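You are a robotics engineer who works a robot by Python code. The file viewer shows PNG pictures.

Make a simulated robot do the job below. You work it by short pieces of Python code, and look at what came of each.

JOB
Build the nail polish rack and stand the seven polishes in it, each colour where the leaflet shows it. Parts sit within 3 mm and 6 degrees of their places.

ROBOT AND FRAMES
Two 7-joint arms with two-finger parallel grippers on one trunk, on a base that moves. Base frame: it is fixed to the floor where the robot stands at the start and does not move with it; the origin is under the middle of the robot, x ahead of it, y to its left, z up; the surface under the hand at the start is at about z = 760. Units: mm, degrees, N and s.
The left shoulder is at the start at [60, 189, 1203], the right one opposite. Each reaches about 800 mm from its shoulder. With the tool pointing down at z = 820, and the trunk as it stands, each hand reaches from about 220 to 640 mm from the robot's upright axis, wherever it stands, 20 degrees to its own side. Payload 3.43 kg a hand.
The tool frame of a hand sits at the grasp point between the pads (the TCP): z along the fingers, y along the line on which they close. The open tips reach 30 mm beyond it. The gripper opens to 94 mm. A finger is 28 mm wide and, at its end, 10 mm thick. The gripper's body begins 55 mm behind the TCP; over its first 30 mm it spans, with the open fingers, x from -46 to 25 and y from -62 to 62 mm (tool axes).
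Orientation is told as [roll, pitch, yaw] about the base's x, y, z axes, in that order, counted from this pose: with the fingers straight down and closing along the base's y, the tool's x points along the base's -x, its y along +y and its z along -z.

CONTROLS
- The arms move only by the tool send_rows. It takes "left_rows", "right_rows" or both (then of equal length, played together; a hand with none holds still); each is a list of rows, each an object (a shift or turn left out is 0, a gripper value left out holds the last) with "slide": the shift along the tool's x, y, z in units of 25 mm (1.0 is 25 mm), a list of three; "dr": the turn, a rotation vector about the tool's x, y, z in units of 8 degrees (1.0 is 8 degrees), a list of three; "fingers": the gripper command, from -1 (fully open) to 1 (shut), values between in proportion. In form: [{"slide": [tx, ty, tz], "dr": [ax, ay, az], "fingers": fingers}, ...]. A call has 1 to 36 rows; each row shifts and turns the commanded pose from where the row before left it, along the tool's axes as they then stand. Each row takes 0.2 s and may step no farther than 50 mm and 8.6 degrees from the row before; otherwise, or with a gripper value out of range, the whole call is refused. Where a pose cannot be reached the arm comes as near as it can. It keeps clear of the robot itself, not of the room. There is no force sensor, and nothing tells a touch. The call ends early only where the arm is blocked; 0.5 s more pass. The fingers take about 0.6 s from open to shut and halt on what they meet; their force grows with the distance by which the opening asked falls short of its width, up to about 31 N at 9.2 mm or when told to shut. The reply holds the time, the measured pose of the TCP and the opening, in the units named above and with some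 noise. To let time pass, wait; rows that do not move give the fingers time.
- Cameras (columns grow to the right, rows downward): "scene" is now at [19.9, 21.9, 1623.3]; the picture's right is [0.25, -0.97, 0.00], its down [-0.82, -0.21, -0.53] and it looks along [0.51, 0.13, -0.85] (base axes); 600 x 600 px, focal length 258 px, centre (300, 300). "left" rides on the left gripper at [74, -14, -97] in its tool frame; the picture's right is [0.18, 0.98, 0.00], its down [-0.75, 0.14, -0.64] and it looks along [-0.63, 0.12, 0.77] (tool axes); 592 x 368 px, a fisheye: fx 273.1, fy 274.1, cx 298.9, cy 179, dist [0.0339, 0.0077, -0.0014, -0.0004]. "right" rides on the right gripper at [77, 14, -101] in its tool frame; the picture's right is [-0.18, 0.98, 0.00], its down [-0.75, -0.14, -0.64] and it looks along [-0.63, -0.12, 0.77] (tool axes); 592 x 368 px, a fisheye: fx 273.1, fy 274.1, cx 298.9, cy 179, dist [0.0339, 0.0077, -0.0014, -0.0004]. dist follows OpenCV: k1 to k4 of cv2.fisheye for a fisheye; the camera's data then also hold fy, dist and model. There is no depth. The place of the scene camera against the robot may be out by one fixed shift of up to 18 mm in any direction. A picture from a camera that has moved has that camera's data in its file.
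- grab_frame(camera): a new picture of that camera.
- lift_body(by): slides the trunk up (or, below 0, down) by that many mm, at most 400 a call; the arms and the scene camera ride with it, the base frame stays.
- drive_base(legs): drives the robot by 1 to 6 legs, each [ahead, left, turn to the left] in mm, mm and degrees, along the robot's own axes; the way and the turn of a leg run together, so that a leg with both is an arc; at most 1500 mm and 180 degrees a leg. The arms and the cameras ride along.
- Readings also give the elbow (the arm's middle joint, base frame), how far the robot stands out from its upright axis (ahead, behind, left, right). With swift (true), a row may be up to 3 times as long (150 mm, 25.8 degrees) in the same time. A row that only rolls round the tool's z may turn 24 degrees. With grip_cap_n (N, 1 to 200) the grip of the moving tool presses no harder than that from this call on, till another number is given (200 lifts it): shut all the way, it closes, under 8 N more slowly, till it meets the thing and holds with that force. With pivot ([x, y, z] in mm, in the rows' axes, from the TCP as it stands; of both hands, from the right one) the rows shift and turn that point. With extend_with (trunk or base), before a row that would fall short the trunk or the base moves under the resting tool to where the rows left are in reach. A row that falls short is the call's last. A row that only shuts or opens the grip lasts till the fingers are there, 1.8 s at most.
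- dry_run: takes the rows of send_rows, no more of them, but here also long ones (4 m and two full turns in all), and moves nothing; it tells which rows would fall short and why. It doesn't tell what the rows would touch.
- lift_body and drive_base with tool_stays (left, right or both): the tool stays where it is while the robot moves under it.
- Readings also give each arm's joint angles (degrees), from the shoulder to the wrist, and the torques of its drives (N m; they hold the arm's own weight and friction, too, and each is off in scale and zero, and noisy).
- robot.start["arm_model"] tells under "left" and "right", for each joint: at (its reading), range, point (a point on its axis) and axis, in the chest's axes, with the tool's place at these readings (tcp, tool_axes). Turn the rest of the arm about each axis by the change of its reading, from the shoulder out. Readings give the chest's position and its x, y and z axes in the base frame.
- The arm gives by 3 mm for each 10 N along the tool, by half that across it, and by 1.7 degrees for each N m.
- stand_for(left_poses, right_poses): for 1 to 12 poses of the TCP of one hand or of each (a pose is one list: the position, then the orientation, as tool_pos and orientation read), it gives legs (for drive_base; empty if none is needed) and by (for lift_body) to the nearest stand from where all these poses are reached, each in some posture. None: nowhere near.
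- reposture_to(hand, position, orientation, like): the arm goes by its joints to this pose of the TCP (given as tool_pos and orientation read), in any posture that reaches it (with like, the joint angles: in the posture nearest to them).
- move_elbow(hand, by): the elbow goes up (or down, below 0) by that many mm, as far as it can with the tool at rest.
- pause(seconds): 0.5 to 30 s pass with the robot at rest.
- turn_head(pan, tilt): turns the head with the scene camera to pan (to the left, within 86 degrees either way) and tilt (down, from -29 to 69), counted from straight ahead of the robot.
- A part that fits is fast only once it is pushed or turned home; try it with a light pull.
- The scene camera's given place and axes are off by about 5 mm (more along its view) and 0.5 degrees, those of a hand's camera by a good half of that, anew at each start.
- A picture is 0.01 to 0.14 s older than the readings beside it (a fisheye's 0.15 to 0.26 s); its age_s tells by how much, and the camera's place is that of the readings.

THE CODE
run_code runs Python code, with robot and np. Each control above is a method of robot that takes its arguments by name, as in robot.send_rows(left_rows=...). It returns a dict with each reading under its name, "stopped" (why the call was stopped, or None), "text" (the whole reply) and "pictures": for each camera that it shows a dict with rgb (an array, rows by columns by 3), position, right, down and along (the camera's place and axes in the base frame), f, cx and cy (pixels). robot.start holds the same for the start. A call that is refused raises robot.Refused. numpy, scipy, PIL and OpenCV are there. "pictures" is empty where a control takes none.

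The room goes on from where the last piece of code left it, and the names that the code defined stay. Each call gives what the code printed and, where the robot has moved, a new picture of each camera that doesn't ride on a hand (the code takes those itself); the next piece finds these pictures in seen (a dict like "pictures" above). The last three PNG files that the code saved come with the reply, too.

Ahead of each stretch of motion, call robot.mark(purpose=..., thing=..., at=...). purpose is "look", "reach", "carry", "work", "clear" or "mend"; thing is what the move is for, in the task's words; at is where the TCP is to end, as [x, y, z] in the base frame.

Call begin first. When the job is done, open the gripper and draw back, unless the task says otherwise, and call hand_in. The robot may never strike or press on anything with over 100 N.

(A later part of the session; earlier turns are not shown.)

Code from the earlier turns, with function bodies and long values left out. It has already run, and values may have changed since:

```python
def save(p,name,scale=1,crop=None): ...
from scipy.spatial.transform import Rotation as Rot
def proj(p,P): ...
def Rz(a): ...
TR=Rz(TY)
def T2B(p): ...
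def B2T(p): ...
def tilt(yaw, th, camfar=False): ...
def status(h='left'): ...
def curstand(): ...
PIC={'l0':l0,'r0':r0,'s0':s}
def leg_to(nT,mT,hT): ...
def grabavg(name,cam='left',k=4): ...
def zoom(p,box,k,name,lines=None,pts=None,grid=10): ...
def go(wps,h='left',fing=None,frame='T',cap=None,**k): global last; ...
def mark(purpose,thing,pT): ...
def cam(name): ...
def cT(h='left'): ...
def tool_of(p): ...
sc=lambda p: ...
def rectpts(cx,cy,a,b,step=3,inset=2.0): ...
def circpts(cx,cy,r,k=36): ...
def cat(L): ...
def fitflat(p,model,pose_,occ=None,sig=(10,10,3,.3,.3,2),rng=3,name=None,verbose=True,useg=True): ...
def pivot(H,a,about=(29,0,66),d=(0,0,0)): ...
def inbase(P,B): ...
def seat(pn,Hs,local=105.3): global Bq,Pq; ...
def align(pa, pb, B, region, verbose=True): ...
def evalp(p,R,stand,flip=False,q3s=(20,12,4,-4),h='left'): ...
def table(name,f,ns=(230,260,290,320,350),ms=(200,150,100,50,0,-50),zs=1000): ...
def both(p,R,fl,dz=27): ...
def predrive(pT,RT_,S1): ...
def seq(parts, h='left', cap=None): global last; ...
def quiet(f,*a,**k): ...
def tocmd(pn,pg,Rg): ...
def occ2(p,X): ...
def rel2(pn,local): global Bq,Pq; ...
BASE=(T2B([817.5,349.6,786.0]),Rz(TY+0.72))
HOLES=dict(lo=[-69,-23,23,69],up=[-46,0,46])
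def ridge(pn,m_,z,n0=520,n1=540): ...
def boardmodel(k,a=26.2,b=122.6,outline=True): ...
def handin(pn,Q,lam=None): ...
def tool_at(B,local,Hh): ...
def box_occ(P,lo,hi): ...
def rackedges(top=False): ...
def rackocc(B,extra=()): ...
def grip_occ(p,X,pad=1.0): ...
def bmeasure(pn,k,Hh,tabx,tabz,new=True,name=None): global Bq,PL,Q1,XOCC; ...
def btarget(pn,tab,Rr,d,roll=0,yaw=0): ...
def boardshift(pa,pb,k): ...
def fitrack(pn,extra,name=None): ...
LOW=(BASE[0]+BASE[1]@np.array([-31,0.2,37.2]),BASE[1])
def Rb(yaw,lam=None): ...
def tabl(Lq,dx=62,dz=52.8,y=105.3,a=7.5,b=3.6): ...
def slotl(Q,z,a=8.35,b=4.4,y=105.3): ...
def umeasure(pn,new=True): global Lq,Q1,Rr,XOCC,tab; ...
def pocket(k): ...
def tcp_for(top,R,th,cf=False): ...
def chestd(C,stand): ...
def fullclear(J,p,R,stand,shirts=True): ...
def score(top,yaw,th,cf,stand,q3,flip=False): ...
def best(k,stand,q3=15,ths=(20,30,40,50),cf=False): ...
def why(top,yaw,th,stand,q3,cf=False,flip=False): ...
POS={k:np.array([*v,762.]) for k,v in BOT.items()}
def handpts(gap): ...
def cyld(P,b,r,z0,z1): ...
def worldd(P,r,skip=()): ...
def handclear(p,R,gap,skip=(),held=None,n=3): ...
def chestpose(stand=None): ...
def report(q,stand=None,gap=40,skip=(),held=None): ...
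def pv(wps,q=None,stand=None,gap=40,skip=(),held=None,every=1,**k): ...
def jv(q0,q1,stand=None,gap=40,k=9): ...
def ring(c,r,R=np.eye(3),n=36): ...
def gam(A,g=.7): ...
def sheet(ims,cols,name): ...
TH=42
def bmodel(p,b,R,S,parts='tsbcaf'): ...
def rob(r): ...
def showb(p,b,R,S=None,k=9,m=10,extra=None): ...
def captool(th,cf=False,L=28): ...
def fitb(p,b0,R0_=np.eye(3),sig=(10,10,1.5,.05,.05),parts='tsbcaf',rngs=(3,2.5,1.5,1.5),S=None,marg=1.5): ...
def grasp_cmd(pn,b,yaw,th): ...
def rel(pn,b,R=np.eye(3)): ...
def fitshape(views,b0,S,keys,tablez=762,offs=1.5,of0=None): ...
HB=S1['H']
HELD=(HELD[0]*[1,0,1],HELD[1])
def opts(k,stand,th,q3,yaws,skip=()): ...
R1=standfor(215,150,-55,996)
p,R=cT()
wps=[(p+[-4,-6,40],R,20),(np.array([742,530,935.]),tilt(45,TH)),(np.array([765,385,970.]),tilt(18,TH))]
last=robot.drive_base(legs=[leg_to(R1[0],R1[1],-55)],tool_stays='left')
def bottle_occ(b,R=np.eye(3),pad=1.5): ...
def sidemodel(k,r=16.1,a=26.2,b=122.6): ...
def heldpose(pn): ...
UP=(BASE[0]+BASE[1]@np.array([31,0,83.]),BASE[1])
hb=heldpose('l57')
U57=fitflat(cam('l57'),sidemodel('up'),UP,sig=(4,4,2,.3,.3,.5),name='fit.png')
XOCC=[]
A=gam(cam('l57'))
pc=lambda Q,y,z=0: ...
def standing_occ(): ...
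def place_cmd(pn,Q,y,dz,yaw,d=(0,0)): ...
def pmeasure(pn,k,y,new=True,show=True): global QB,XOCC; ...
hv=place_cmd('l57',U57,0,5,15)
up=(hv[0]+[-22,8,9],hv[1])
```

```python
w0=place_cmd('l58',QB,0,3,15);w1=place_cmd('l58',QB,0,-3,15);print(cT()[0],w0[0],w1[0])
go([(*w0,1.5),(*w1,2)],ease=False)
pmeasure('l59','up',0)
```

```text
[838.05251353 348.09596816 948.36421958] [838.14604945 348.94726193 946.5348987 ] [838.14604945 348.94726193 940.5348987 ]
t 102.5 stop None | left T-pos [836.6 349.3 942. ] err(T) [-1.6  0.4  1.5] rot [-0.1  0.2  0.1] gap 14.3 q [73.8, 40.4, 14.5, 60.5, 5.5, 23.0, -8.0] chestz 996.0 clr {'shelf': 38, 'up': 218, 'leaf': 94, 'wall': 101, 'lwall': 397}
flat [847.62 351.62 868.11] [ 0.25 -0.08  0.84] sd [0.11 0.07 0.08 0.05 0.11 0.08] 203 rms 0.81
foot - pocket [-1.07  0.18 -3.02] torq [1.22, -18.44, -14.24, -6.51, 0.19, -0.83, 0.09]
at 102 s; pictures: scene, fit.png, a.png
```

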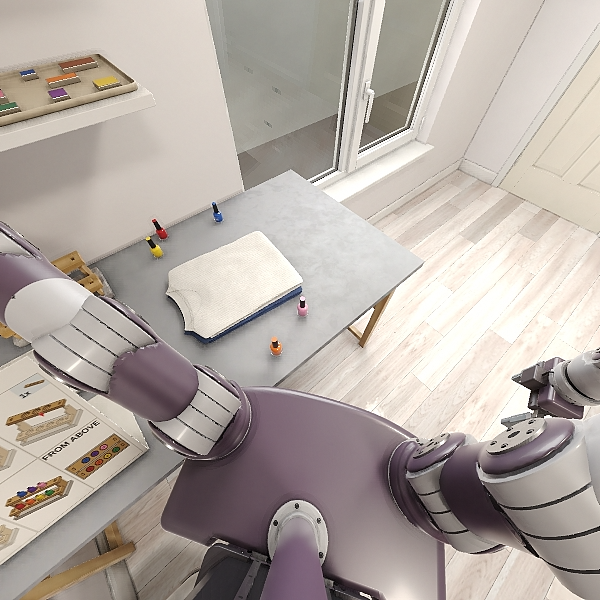

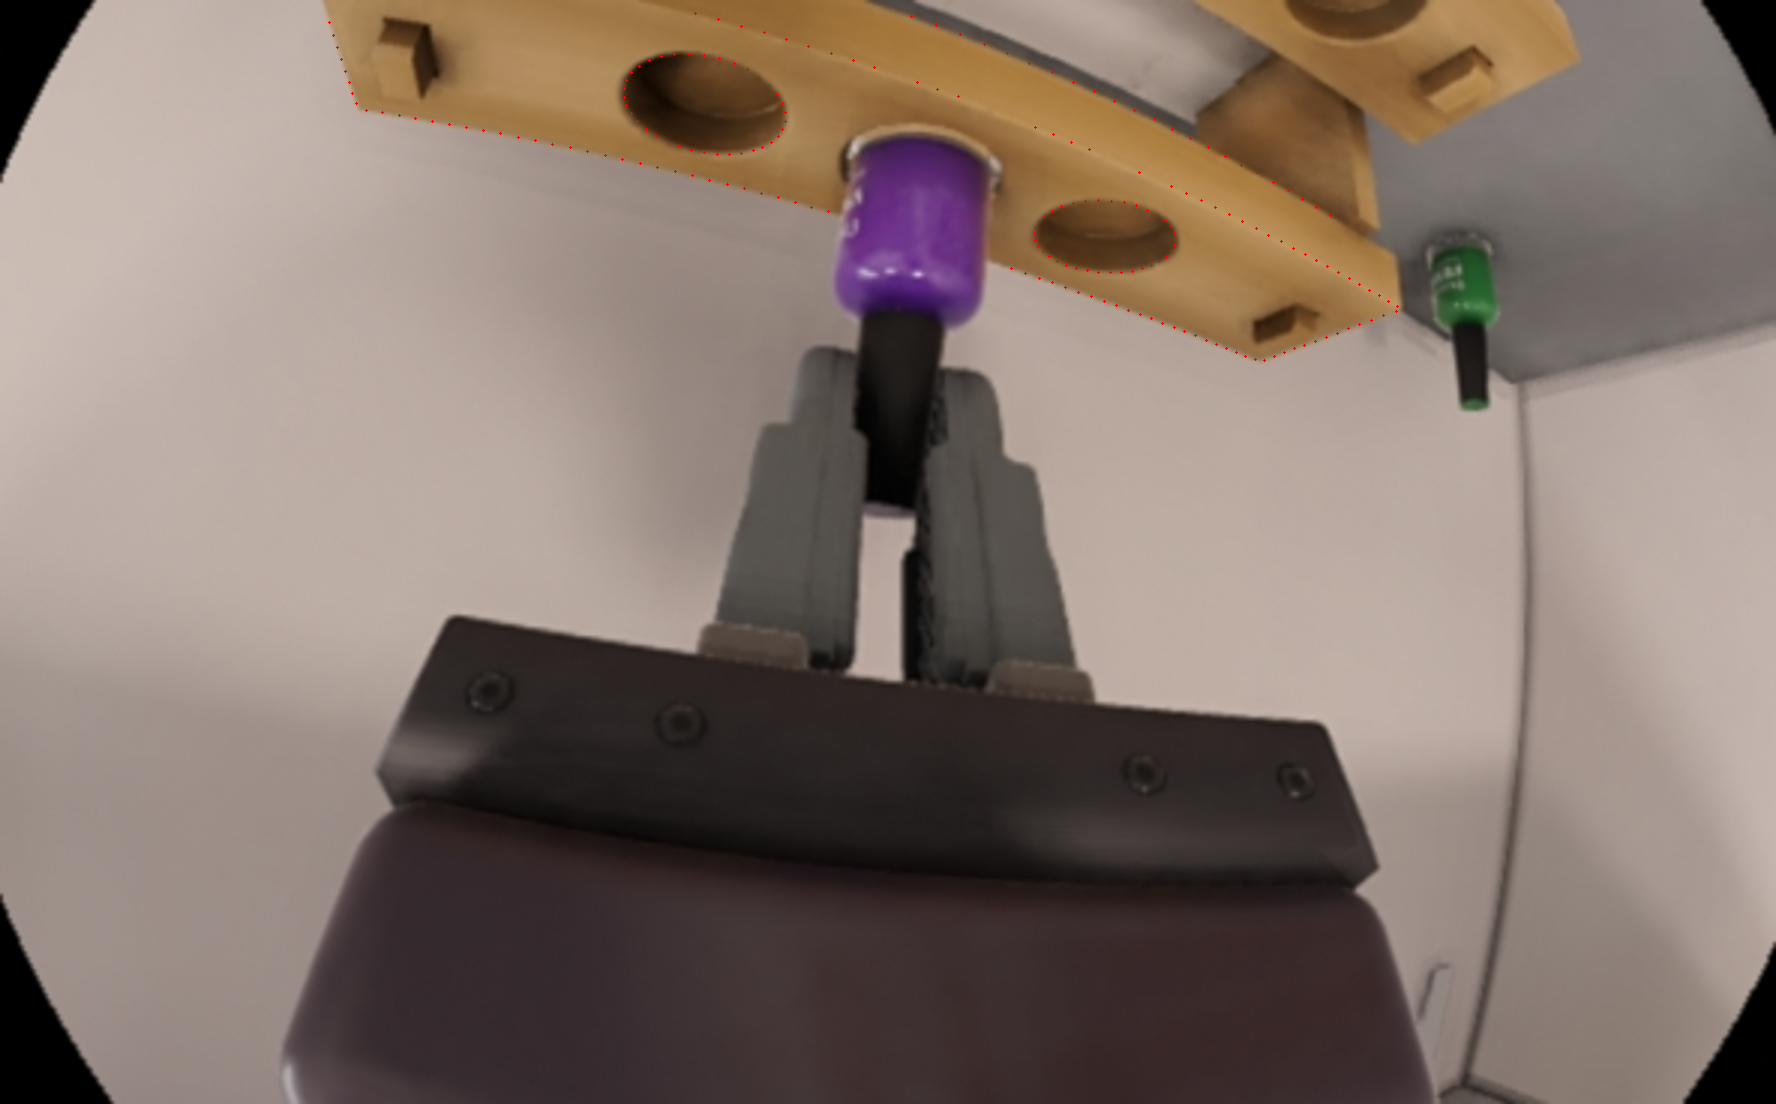

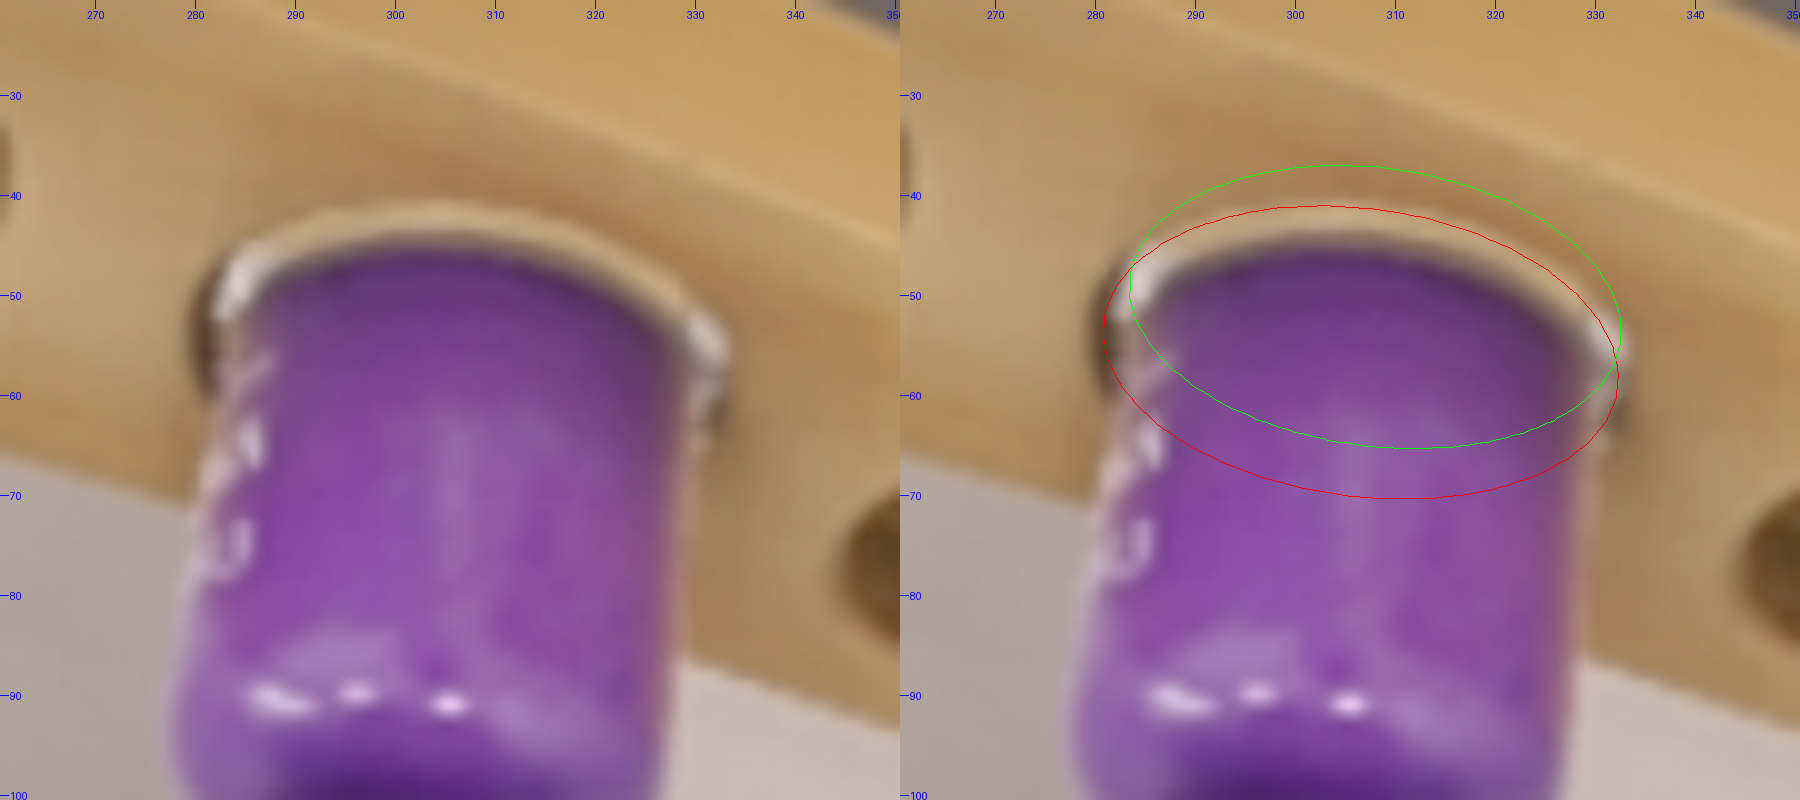

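```python
w1=place_cmd('l59',QB,0,-11,15,d=(-0.4,0));print(cT()[0],w1[0])
go([(*w1,2.7)],ease=False)
pmeasure('l60','up',0)
```

```text
[838.14604945 348.94726193 940.5348987 ] [838.36932244 349.02472087 932.5096656 ]
t 103.5 stop None | left T-pos [838.4 350.4 936.5] err(T) [0.  1.4 4. ] rot [-0.4  0.1 -0. ] gap 14.3 q [74.1, 41.0, 14.8, 60.3, 7.1, 22.0, -9.4] chestz 996.1 clr {'shelf': 42, 'up': 222, 'leaf': 91, 'wall': 101, 'lwall': 395}
flat [846.47 352.31 866.93] [0.24 0.13 0.79] sd [0.1  0.07 0.07 0.05 0.09 0.08] 217 rms 0.82
foot - pocket [ 0.03  0.34 -8.98] torq [1.16, -17.21, -12.98, -6.0, 0.1, -0.76, 0.12]
at 104 s; pictures: scene, fit.png, a.png
```

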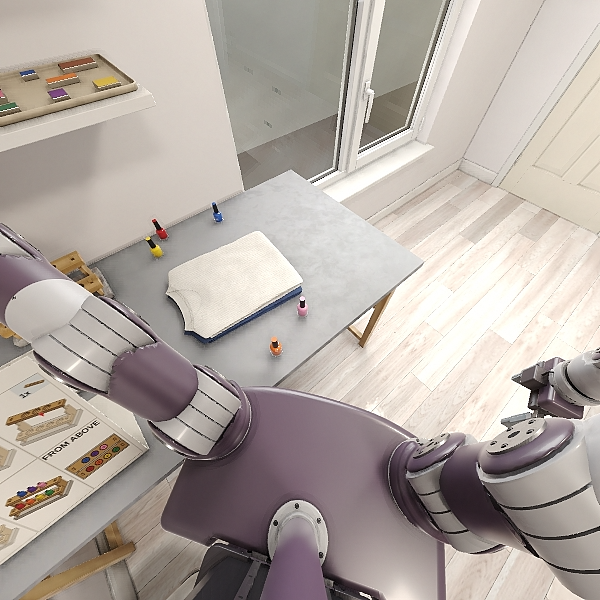

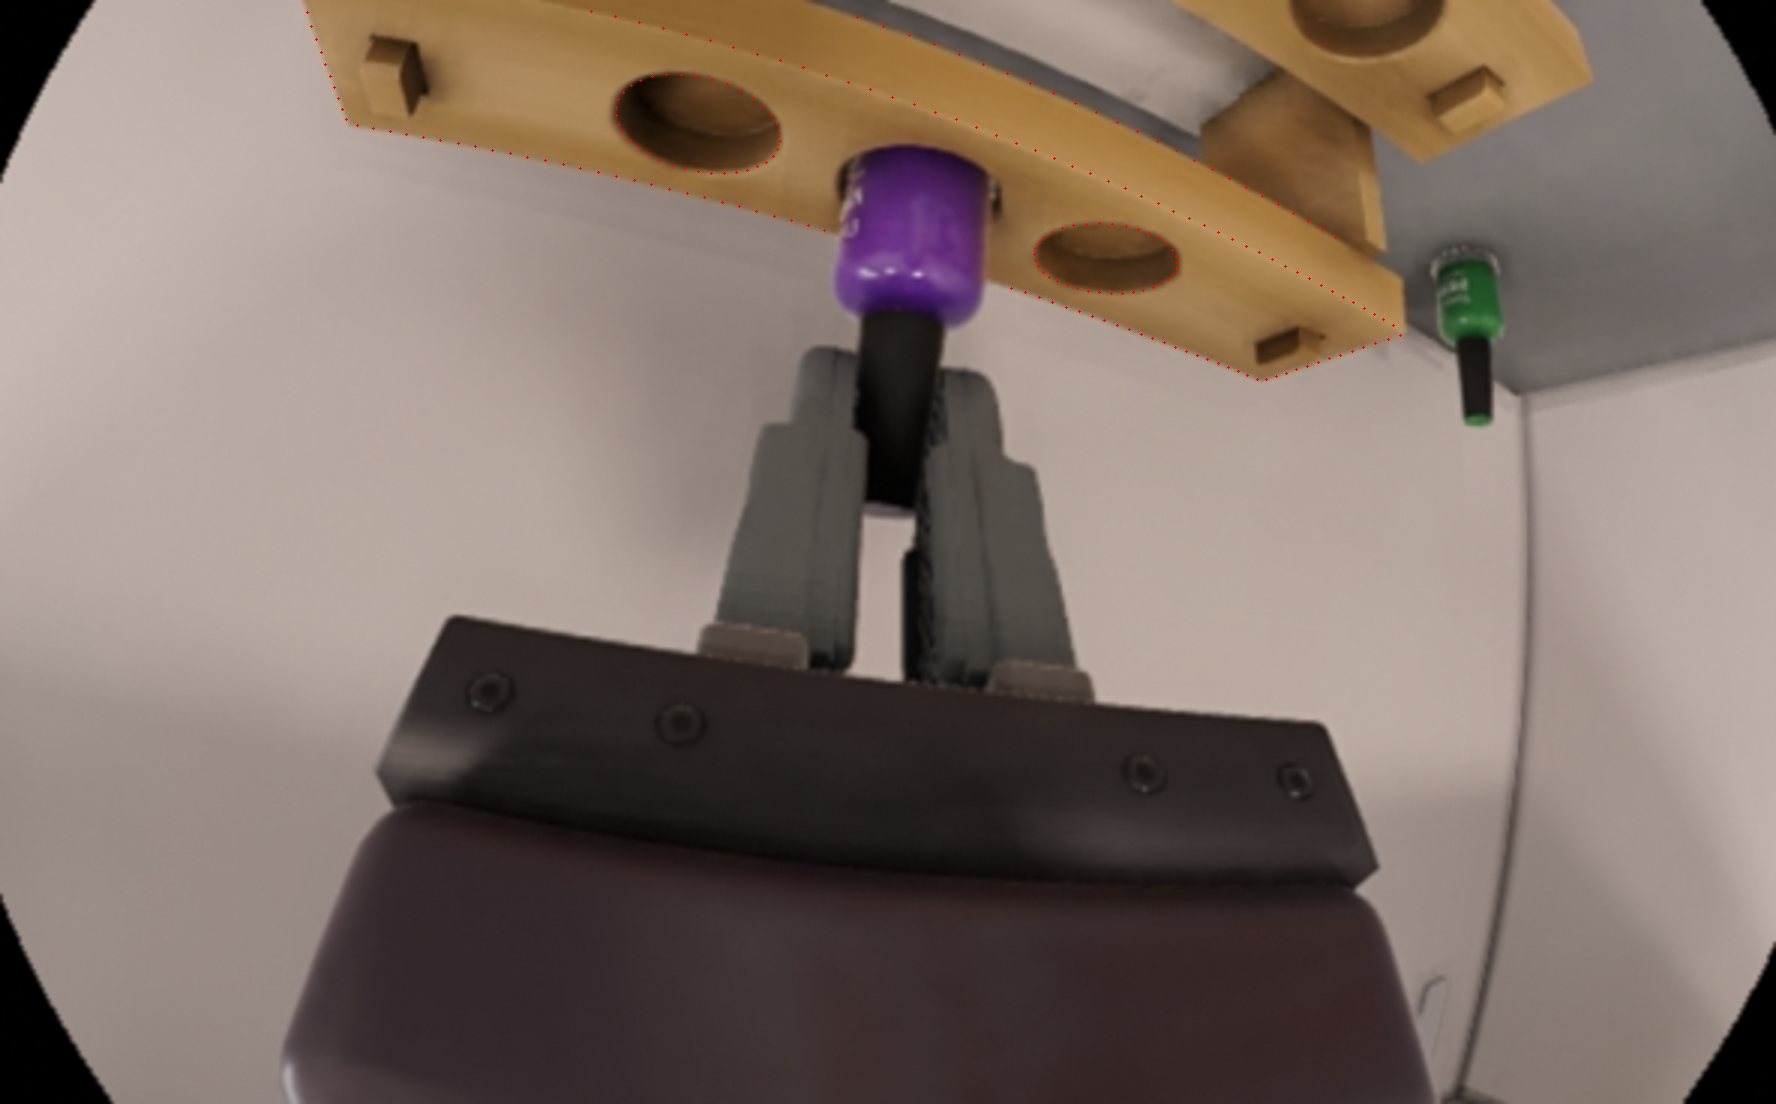

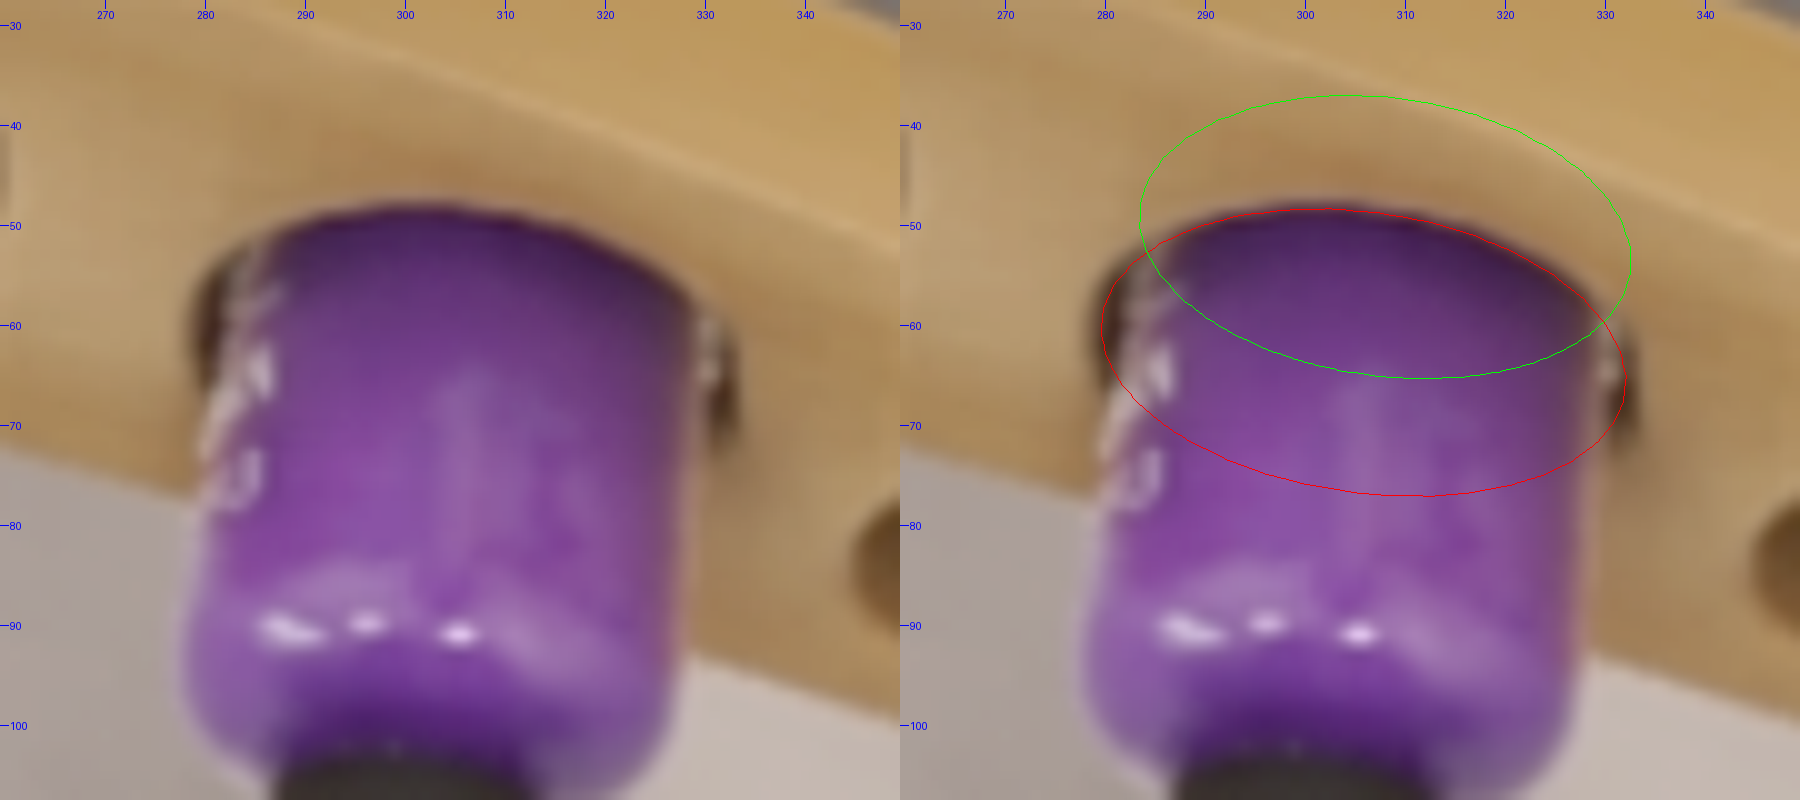

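```python
POS['purple']=pocket('purple')-[0,0,9.3]
S_=sc(seen['scene'])
def scenecheck(keys=None,k=8):
    S_=sc(seen['scene']);ims=[]
    for key,b in POS.items():
        if keys and key not in keys: continue
        uv=proj(S_,T2B(b+[0,0,38])).astype(int)
        if not(20<uv[0]<580 and 20<uv[1]<580): continue
        ims.append(zoom(S_,(uv[0]-20,uv[1]-20,uv[0]+20,uv[1]+20),k,None,lines=[(ring(T2B(b+[0,0,HB]),6.7),(0,255,0)),(ring(T2B(b),15),(0,255,0))]))
    sheet(ims,min(len(ims),5),'c.png')
scenecheck(['blue','pink','red','yellow','orange'])
p,R=cT();TH=42;YAW=-26
Rg=tilt(YAW,TH);pg=tcp_for(POS['blue']+[0,0,HB],Rg,TH);pp=pg-Rg[:,2]*70+[0,0,10]
wps=[(p-R[:,2]*40+[-8,0,-8],R,20),(np.array([790,150,955.]),tilt(0,TH)),(pp,Rg)]
qa=pv(wps,gap=34,v=45);qb=pv([(pg,Rg)],q=qa,gap=34,skip=('blue',))
```

```text
0 [830. 347. 938.] q[74 39 16 62  7 21 -9] shelf 43 leaf 97 chest 275 {'purple': 8, 'rack': 39, 'wall': 72} 
1 [814. 344. 948.] q[ 74  34  17  67   8  19 -10] shelf 41 leaf 113 chest 275 {'purple': 10, 'rack': 49, 'wall': 88} 
2 [803. 326. 954.] q[ 73  30  19  71   8  18 -11] shelf 41 leaf 129 chest 274 {'purple': 17, 'rack': 56, 'wall': 100} 
3 [800. 283. 954.] q[ 69  27  20  75   8  16 -10] shelf 42 leaf 144 chest 270 {'purple': 39, 'rack': 56, 'wall': 104} 
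4 [797. 240. 955.] q[65 25 21 78  6 15 -8] shelf 43 leaf 157 chest 265 {'rack': 58, 'purple': 79, 'wall': 108} 
5 [793. 196. 955.] q[60 23 22 80  4 14 -5] shelf 44 leaf 169 chest 262 {'rack': 60, 'wall': 113, 'purple': 122} 
6 [790. 153. 955.] q[56 22 22 81  1 13 -1] shelf 46 leaf 178 chest 258 {'rack': 78, 'yellow': 116, 'wall': 117} 
7 [791. 111. 948.] q[51 22 23 81 -3 12  3] shelf 50 leaf 180 chest 254 {'yellow': 90, 'rack': 106, 'wall': 116} 
8 [791.  68. 941.] q[47 24 23 80 -6 12  7] shelf 54 leaf 180 chest 249 {'yellow': 78, 'wall': 114, 'red': 120} 
9 [792.  25. 934.] q[42 26 23 78 -8 12 10] shelf 58 leaf 180 chest 245 {'yellow': 69, 'red': 110, 'wall': 112} 
10 [792. -17. 927.] q[ 38  29  22  75 -10  13  12] shelf 62 leaf 180 chest 242 {'yellow': 75, 'red': 98, 'wall': 111} 
11 [793. -60. 920.] q[ 34  32  21  71 -10  14  12] shelf 66 leaf 180 chest 239 {'yellow': 100, 'red': 102, 'shirt': 104} 
12 [ 793. -103.  913.] q[31 37 20 67 -9 15 12] shelf 71 leaf 180 chest 237 {'blue': 85, 'shirt': 97, 'wall': 108} 
13 [ 794. -145.  906.] q[27 42 17 62 -8 17 10] shelf 77 leaf 180 chest 235 {'blue': 60, 'shirt': 90, 'wall': 107} 
14 [ 794. -167.  903.] q[26 45 16 59 -7 19  9] shelf 80 leaf 180 chest 234 {'blue': 55, 'shirt': 86, 'wall': 106} 
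0 [ 805. -172.  887.] q[26 49 15 55 -7 19  9] shelf 88 leaf 180 chest 231 {'shirt': 71, 'wall': 95, 'table': 96} 
1 [ 826. -182.  856.] q[26 59 11 46 -6 22  8] shelf 107 leaf 179 chest 226 {'shirt': 40, 'table': 65, 'wall': 74} 
2 [ 836. -187.  841.] q[26 66  8 41 -5 24  7] shelf 119 leaf 177 chest 223 {'shirt': 24, 'table': 49, 'wall': 64}
at 104 s; pictures: c.png
```

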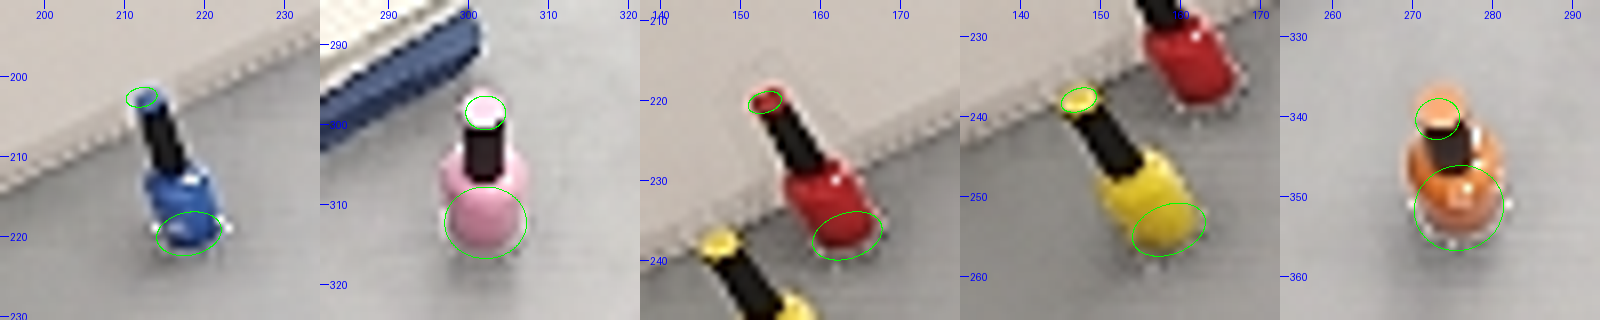

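```python
p,R=cT();back=p-R[:,2]*45+[-18,-5,-10]
mark('clear','purple polish',back)
seq([([(p+[0,0,1.5],R)],None,dict(v=4)),(None,34,{})]);grabavg('l61');save(PIC['l61'],'b.png',2)
mark('reach','blue polish',pg)
go([(back,R,22),(np.array([785,150,955.]),tilt(0,TH)),(pp,Rg)],v=45)
grabavg('l62');bb,_=fitb(cam('l62'),T2B(POS['blue']),rngs=(7,4,2.5,1.5,1.5));save(PIC['l62'],'a.png',2);showb(cam('l62'),bb,np.eye(3)).save('c.png')
```

```text
t 104.2 stop None | left T-pos [837.4 349.9 935.3] err(T) [-0.9  0.9  1.3] rot [ 0.  -0.1  0.1] gap 34.1 q [74.0, 40.5, 15.2, 61.0, 6.8, 21.1, -9.2] chestz 996.0 clr {'shelf': 43, 'up': 222, 'leaf': 92, 'wall': 102, 'lwall': 396}
t 108.3 stop None | left T-pos [ 792.7 -167.   904.4] err(T) [-1.6 -0.2  1.8] rot [-0.1 -0.2  0. ] gap 34.1 q [25.6, 43.2, 16.7, 59.8, -7.8, 18.4, 10.2] chestz 997.2 clr {'shelf': 78, 'up': 246, 'leaf': 180, 'wall': 138, 'lwall': 589}
bottle [ 848.2 -190.7  759.8] tilt(T) [-0.01 -0.02] sd [0.43 0.13 0.28 0.05 0.05] n 95 rms 0.78
at 108 s; pictures: scene, b.png, a.png, c.png
```

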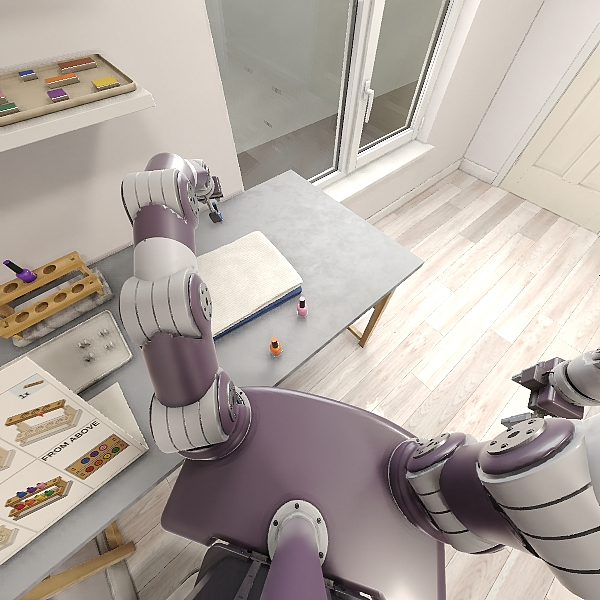

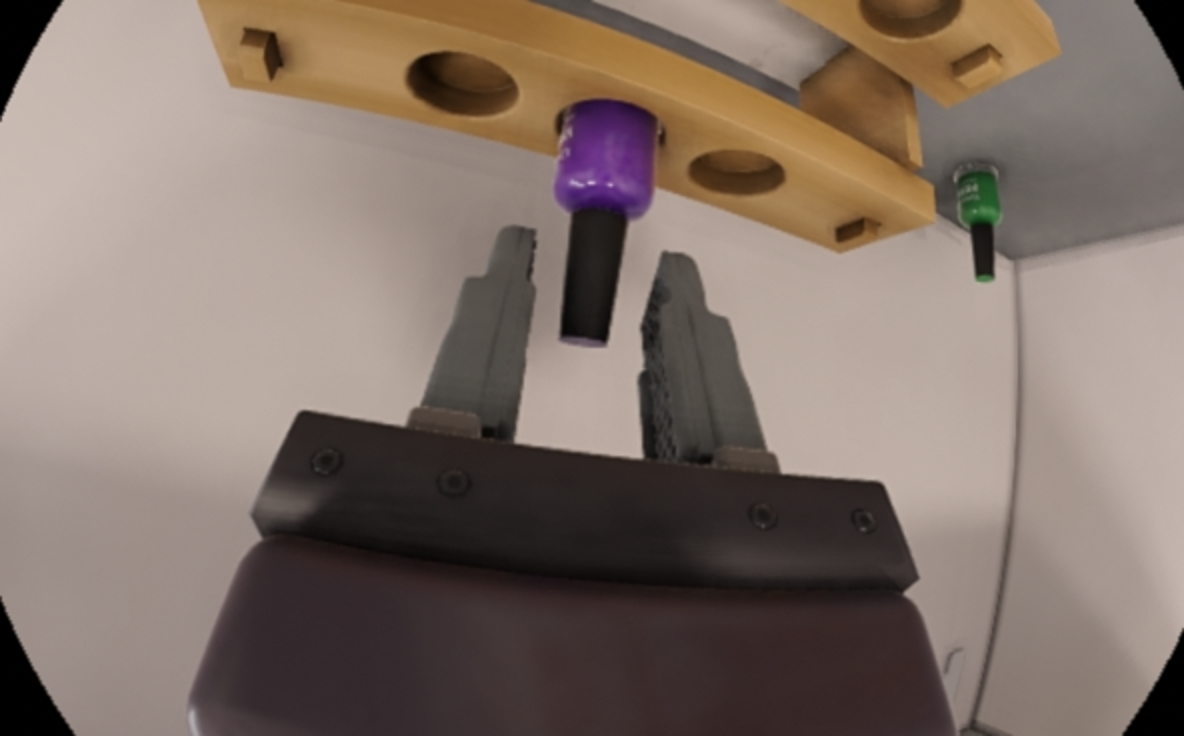

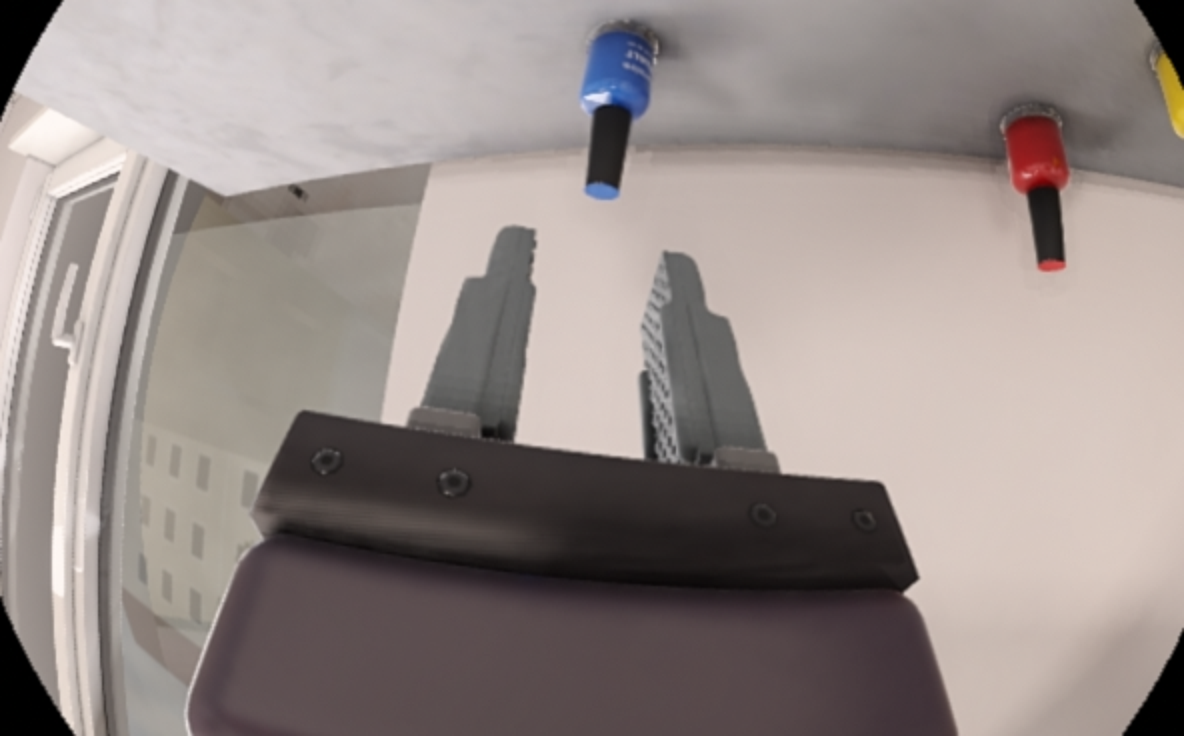

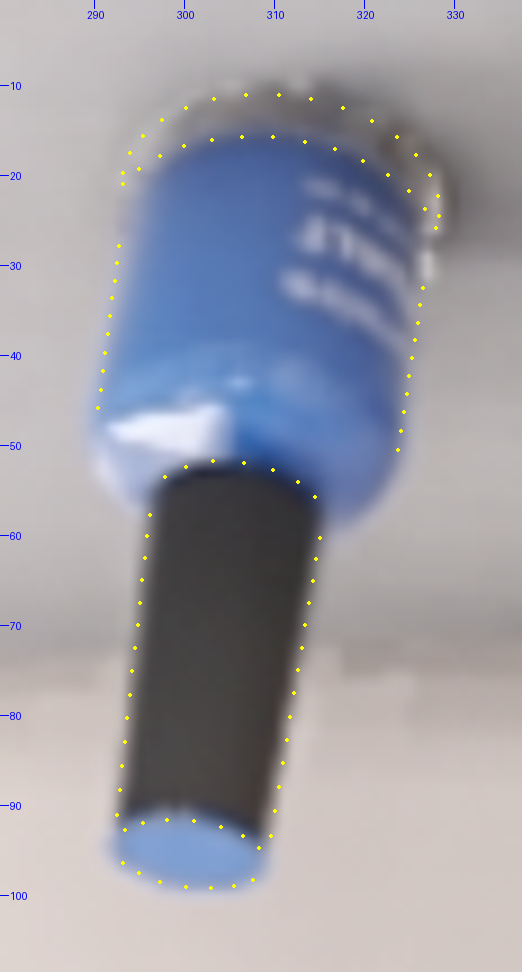

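```python
br,_=fitb(cam('l62'),T2B(POS['red']),rngs=(7,4,2.5,1.5,1.5))
NP=[63]
def nxt(): NP[0]+=1;return 'l%d'%(NP[0]-1)
def approach(key,pn,bb,yaw,th):
    global bg,pgn
    w=grasp_cmd(pn,bb,yaw,th);mid=w[0]-w[1][:,2]*25
    pv([(mid,w[1]),(w[0],w[1],12)],gap=34,skip=(key,),v=30,every=9)
    go([(mid,w[1]),(w[0],w[1],12)],v=30)
    pgn=nxt();grabavg(pgn);bg,_=fitb(cam(pgn),bb+[0,0,1],sig=(5,5,2,.05,.05),rngs=(5,3,2,1.5,1.5));print(pgn,rel(pgn,bg))
    save(PIC[pgn],'a.png',2);showb(cam(pgn),bg,np.eye(3),k=7).save('c.png')
approach('blue','l62',bb,YAW,TH)
```

```text
bottle [898.9   5.9 761.1] tilt(T) [-0.  0.] sd [0.55 0.37 0.3  0.05 0.05] n 94 rms 0.81
0 [ 801. -169.  893.] q[26 47 16 57 -7 19  9] shelf 84 leaf 180 chest 232 {'shirt': 76, 'wall': 100, 'table': 101} 
5 [ 840. -186.  835.] q[26 67  8 40 -5 24  6] shelf 122 leaf 177 chest 222 {'shirt': 19, 'table': 44, 'wall': 60} 
t 110.0 stop None | left T-pos [ 838.9 -185.   838.6] err(T) [-1.3  0.6  3.3] rot [-0.  -0.2  0.1] gap 34.1 q [26.3, 64.3, 9.4, 41.8, -5.1, 22.5, 6.9] chestz 997.2 clr {'shelf': 117, 'up': 313, 'leaf': 178, 'wall': 92, 'lwall': 589}
bottle [ 845.9 -191.2  762. ] tilt(T) [-0.02 -0.01] sd [0.2  0.08 0.08 0.05 0.05] n 95 rms 0.86
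l63 (array([-5.4366887 , -2.00847252,  7.58793054]), array([ 0.67104897, -0.00163781,  0.74141122]))
at 110 s; pictures: scene, a.png, c.png
```

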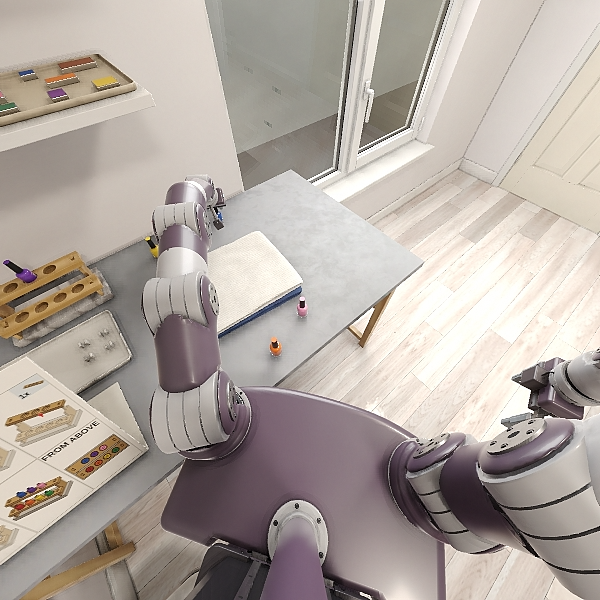

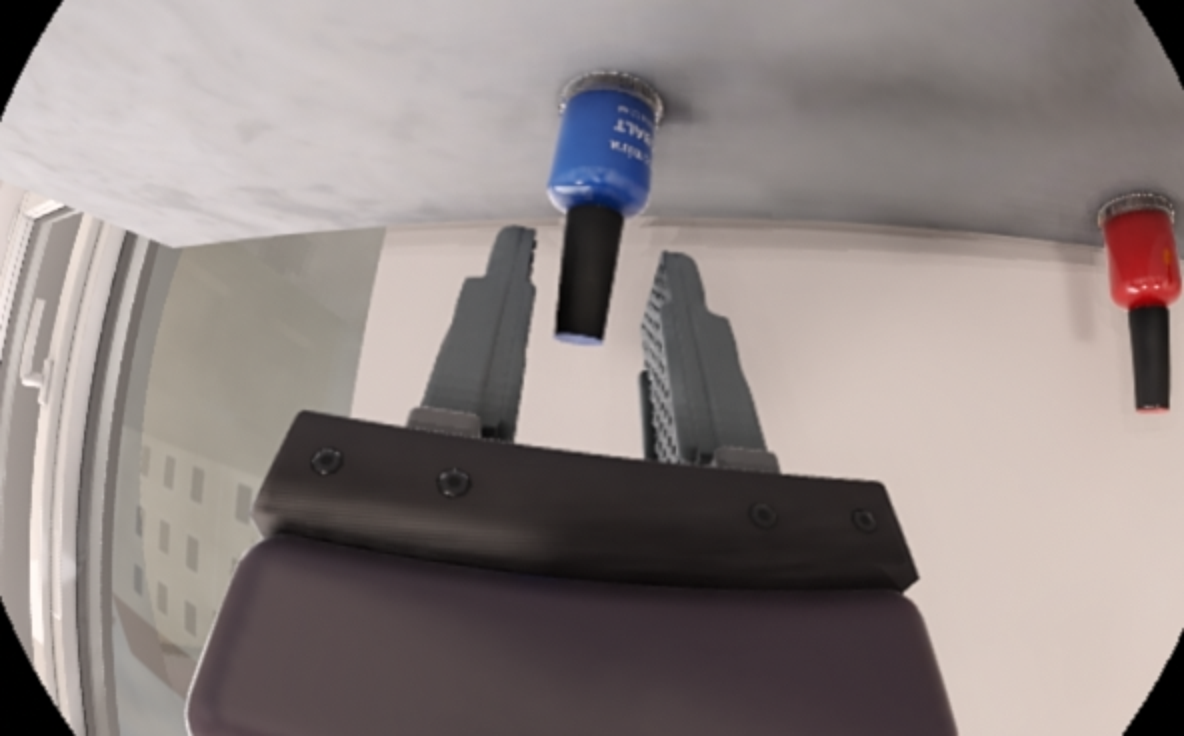

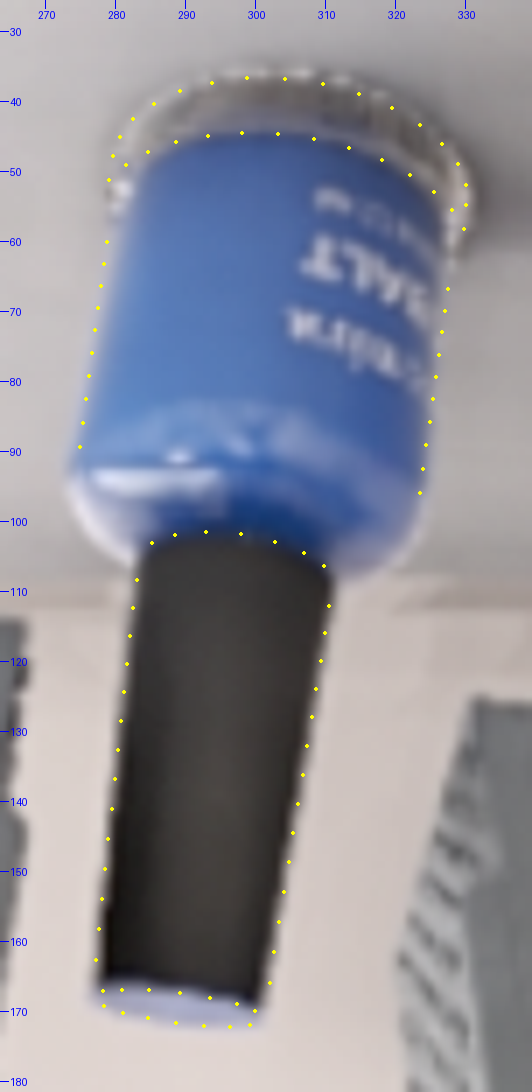

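```python
POS['red'][:2]=B2T(br)[:2]
def close_on(key,dz=0.0):
    global HELD,phn
    t,ax=rel(pgn,bg);p,R=cT();parts=[]
    if abs(t[1])>0.7 or dz: parts.append(([(p+R[:,1]*t[1]+[0,0,dz],R)],None,dict(v=1.6,ease=False)))
    seq(parts+[(None,1,{})]);phn=nxt();grabavg(phn);HELD=(t*[1,0,1],ax);POS.pop(key);refit(phn)
def refit(pn,sig=(1.2,1.2,1.2,.5,.5),parts='tbcaf'):
    global HELD
    b0,R0_=heldpose(pn);b,R=fitb(cam(pn),b0,R0_,sig=sig,parts=parts,rngs=(3,2,1.5,1.5),marg=0)
    old=HELD[0]+HELD[1]*HB;HELD=rel(pn,b,R);print('foot in tool',old.round(2),'->',(HELD[0]+HELD[1]*HB).round(2),'top',HELD[0].round(2),'axis',HELD[1].round(3))
    sheet([showb(cam(pgn),bg,np.eye(3),k=7),showb(cam(pn),b,R,k=7)],2,'c.png')
close_on('blue',1.0)
```

```text
t 111.1 stop None | left T-pos [ 839.6 -185.7  839.3] err(T) [0.3 1.7 3. ] rot [0.  0.  0.1] gap 14.6 q [26.2, 64.8, 9.0, 41.2, -5.2, 23.0, 7.1] chestz 997.2 clr {'shelf': 117, 'up': 314, 'leaf': 177, 'wall': 91, 'lwall': 589}
bottle [ 846.5 -190.9  763.3] tilt(T) [-0.06  0.42] sd [0.24 0.15 0.17 0.33 0.4 ] n 60 rms 0.88
foot in tool [45.1  -0.12 63.43] -> [45.81 -0.33 63.05] top [-4.4   0.28  6.92] axis [ 0.667 -0.008  0.745]
at 111 s; pictures: scene, c.png
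```

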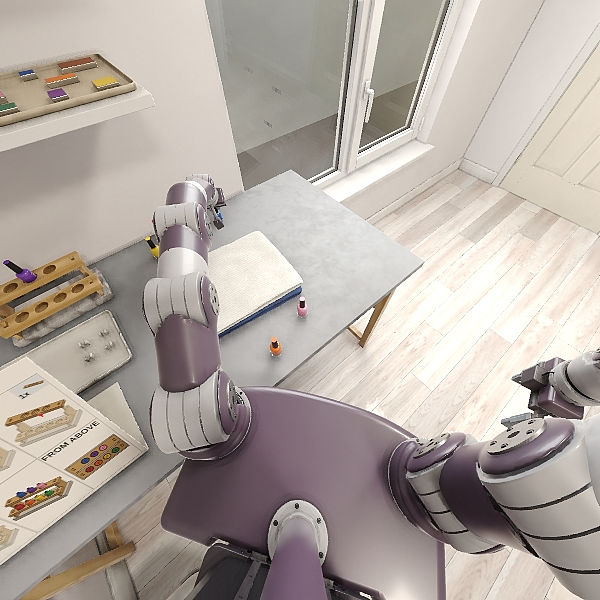

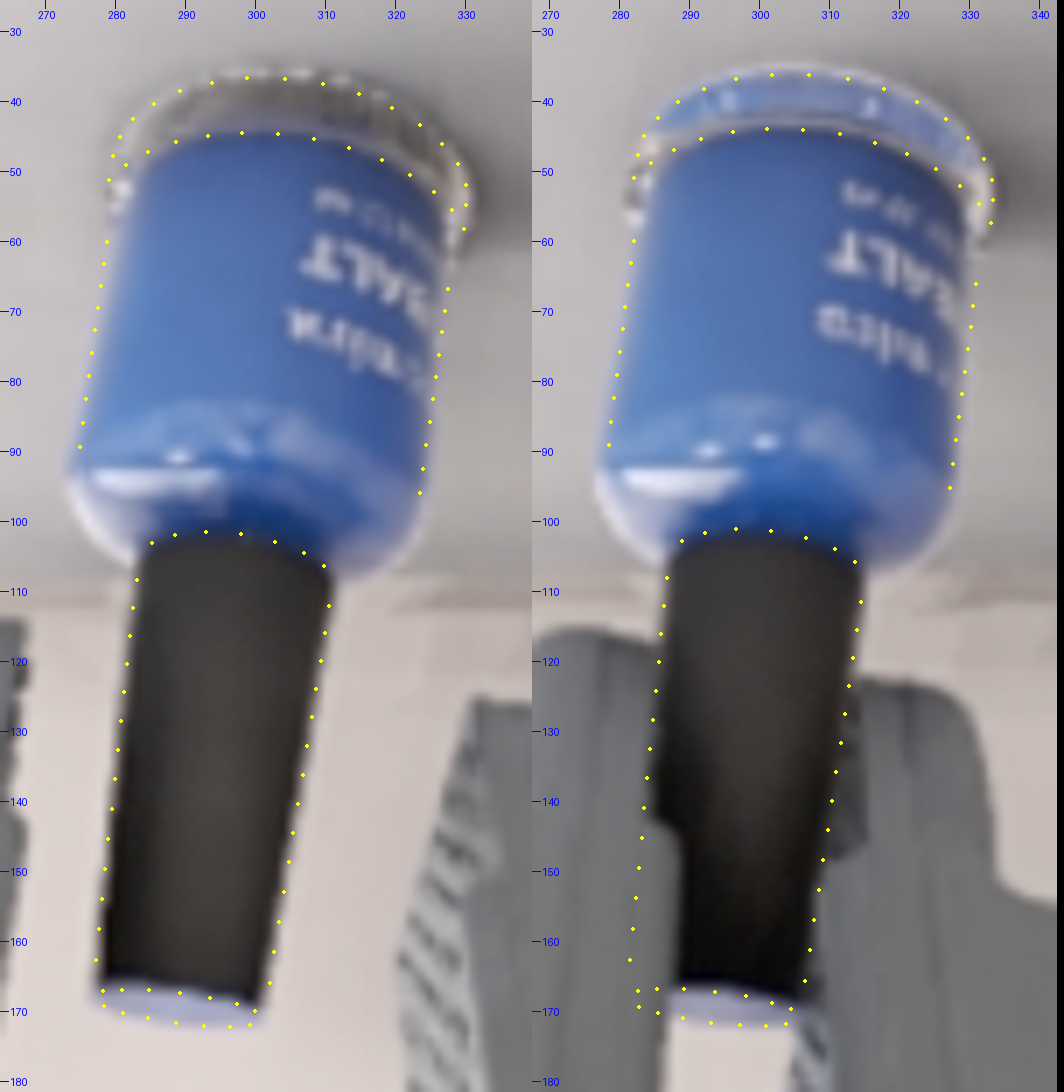

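```python
XOCC=[bottle_occ(*heldpose('l59'))];U59=fitflat(cam('l59'),sidemodel('up'),UP,sig=(4,4,2,.3,.3,.5),rng=4);XOCC=[]
hv=place_cmd('l59',U59,46,7,17);p,R=cT();print(hv[0])
Rm=lambda y:Rz(y-17)@hv[1]
wps=[(p+[-10,5,40],R,20),(np.array([790,-90,935.]),Rm(-18)),(np.array([775,180,965.]),Rm(4)),(np.array([778,345,965.]),Rm(15)),(hv[0]+[-25,-5,7],hv[1],30),(hv[0],hv[1],12)]
pv(wps,gap=14,held=HELD,v=45)
```

```text
flat [847.62 351.62 868.11] [ 0.26 -0.1   0.84] sd [0.11 0.07 0.08 0.05 0.11 0.08] 201 rms 0.8
[839.88096844 394.91694532 950.95986658]
0 [ 837. -186.  846.] q[26 65  9 41 -5 24  7] shelf 115 leaf 178 chest 224 {'table': 5, 'shirt': 29, 'wall': 68} 
1 [ 832. -184.  864.] q[26 61 10 44 -5 24  7] shelf 103 leaf 179 chest 227 {'table': 24, 'shirt': 48, 'wall': 72} 
2 [ 824. -170.  884.] q[27 54 12 50 -6 22  8] shelf 87 leaf 180 chest 231 {'table': 44, 'shirt': 68, 'wall': 81} 
3 [ 809. -135.  907.] q[ 28  44  17  59 -10  19  13] shelf 72 leaf 180 chest 235 {'table': 66, 'shirt': 90, 'wall': 96} 
4 [ 794. -100.  929.] q[ 30  35  20  66 -14  17  18] shelf 62 leaf 180 chest 239 {'shirt': 87, 'table': 88, 'wall': 111} 
5 [788. -59. 938.] q[ 34  29  22  71 -16  16  20] shelf 58 leaf 180 chest 242 {'shirt': 87, 'yellow': 97, 'table': 98} 
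6 [786. -15. 943.] q[ 38  25  24  75 -17  14  20] shelf 56 leaf 180 chest 244 {'yellow': 62, 'shirt': 88, 'red': 90} 
7 [783.  28. 948.] q[ 42  22  24  79 -16  13  19] shelf 54 leaf 180 chest 247 {'yellow': 40, 'shirt': 89, 'red': 93} 
8 [781.  72. 953.] q[ 46  20  25  81 -14  13  17] shelf 52 leaf 180 chest 251 {'yellow': 44, 'shirt': 90, 'red': 112} 
9 [779. 116. 958.] q[ 51  19  24  83 -11  12  13] shelf 50 leaf 180 chest 255 {'yellow': 70, 'shirt': 92, 'rack': 103} 
10 [776. 159. 963.] q[56 18 23 84 -7 12  8] shelf 49 leaf 180 chest 260 {'rack': 65, 'shirt': 98, 'yellow': 107} 
11 [775. 203. 965.] q[61 19 22 84 -2 13  1] shelf 47 leaf 171 chest 264 {'rack': 36, 'shirt': 117, 'table': 125} 
12 [776. 247. 965.] q[65 20 22 83  4 13 -6] shelf 46 leaf 156 chest 268 {'rack': 30, 'purple': 91, 'tray': 124} 
13 [777. 291. 965.] q[ 70  22  21  80   8  15 -11] shelf 45 leaf 143 chest 272 {'rack': 29, 'purple': 56, 'tray': 124} 
14 [778. 334. 965.] q[ 75  25  20  76  11  17 -15] shelf 45 leaf 134 chest 276 {'rack': 28, 'purple': 35, 'tray': 124} 
15 [792. 362. 962.] q[ 77  30  18  71  11  19 -15] shelf 39 leaf 126 chest 279 {'rack': 17, 'purple': 21, 'wall': 113} 
16 [810. 385. 959.] q[ 78  37  15  64  10  23 -14] shelf 36 leaf 103 chest 282 {'rack': 11, 'purple': 19, 'wall': 95} 
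17 [823. 392. 956.] q[ 78  41  13  59   9  25 -13] shelf 34 leaf 89 chest 282 {'rack': 8, 'purple': 18, 'wall': 82} 
18 [834. 394. 953.] q[ 78  44  12  56   8  27 -12] shelf 35 leaf 78 chest 282 {'rack': 5, 'purple': 18, 'wall': 71} 
19 [840. 395. 951.] q[ 78  46  11  54   8  28 -11] shelf 35 leaf 72 chest 282 {'rack': 3, 'purple': 19, 'wall': 65}
at 111 s; pictures: none, as the robot has not moved
```

```python
mark('carry','blue polish',hv[0]+[0,0,-16])
go(wps,v=45);pn=nxt();pmeasure(pn,'up',46)
```

```text
t 116.3 stop None | left T-pos [839.3 396.6 951.5] err(T) [-0.5  1.6  0.5] rot [ 0.  -0.  -0.1] gap 14.6 q [78.1, 44.6, 11.9, 54.3, 8.3, 27.5, -12.3] chestz 996.5 clr {'shelf': 35, 'up': 222, 'leaf': 75, 'wall': 100, 'lwall': 353}
flat [846.48 352.   867.69] [0.27 0.46 0.92] sd [0.16 0.09 0.12 0.06 0.15 0.1 ] 131 rms 0.93
foot - pocket [0.06 0.68 7.18] torq [1.07, -18.23, -14.83, -6.91, 0.15, -0.67, 0.11]
at 116 s; pictures: scene, fit.png, a.png
```

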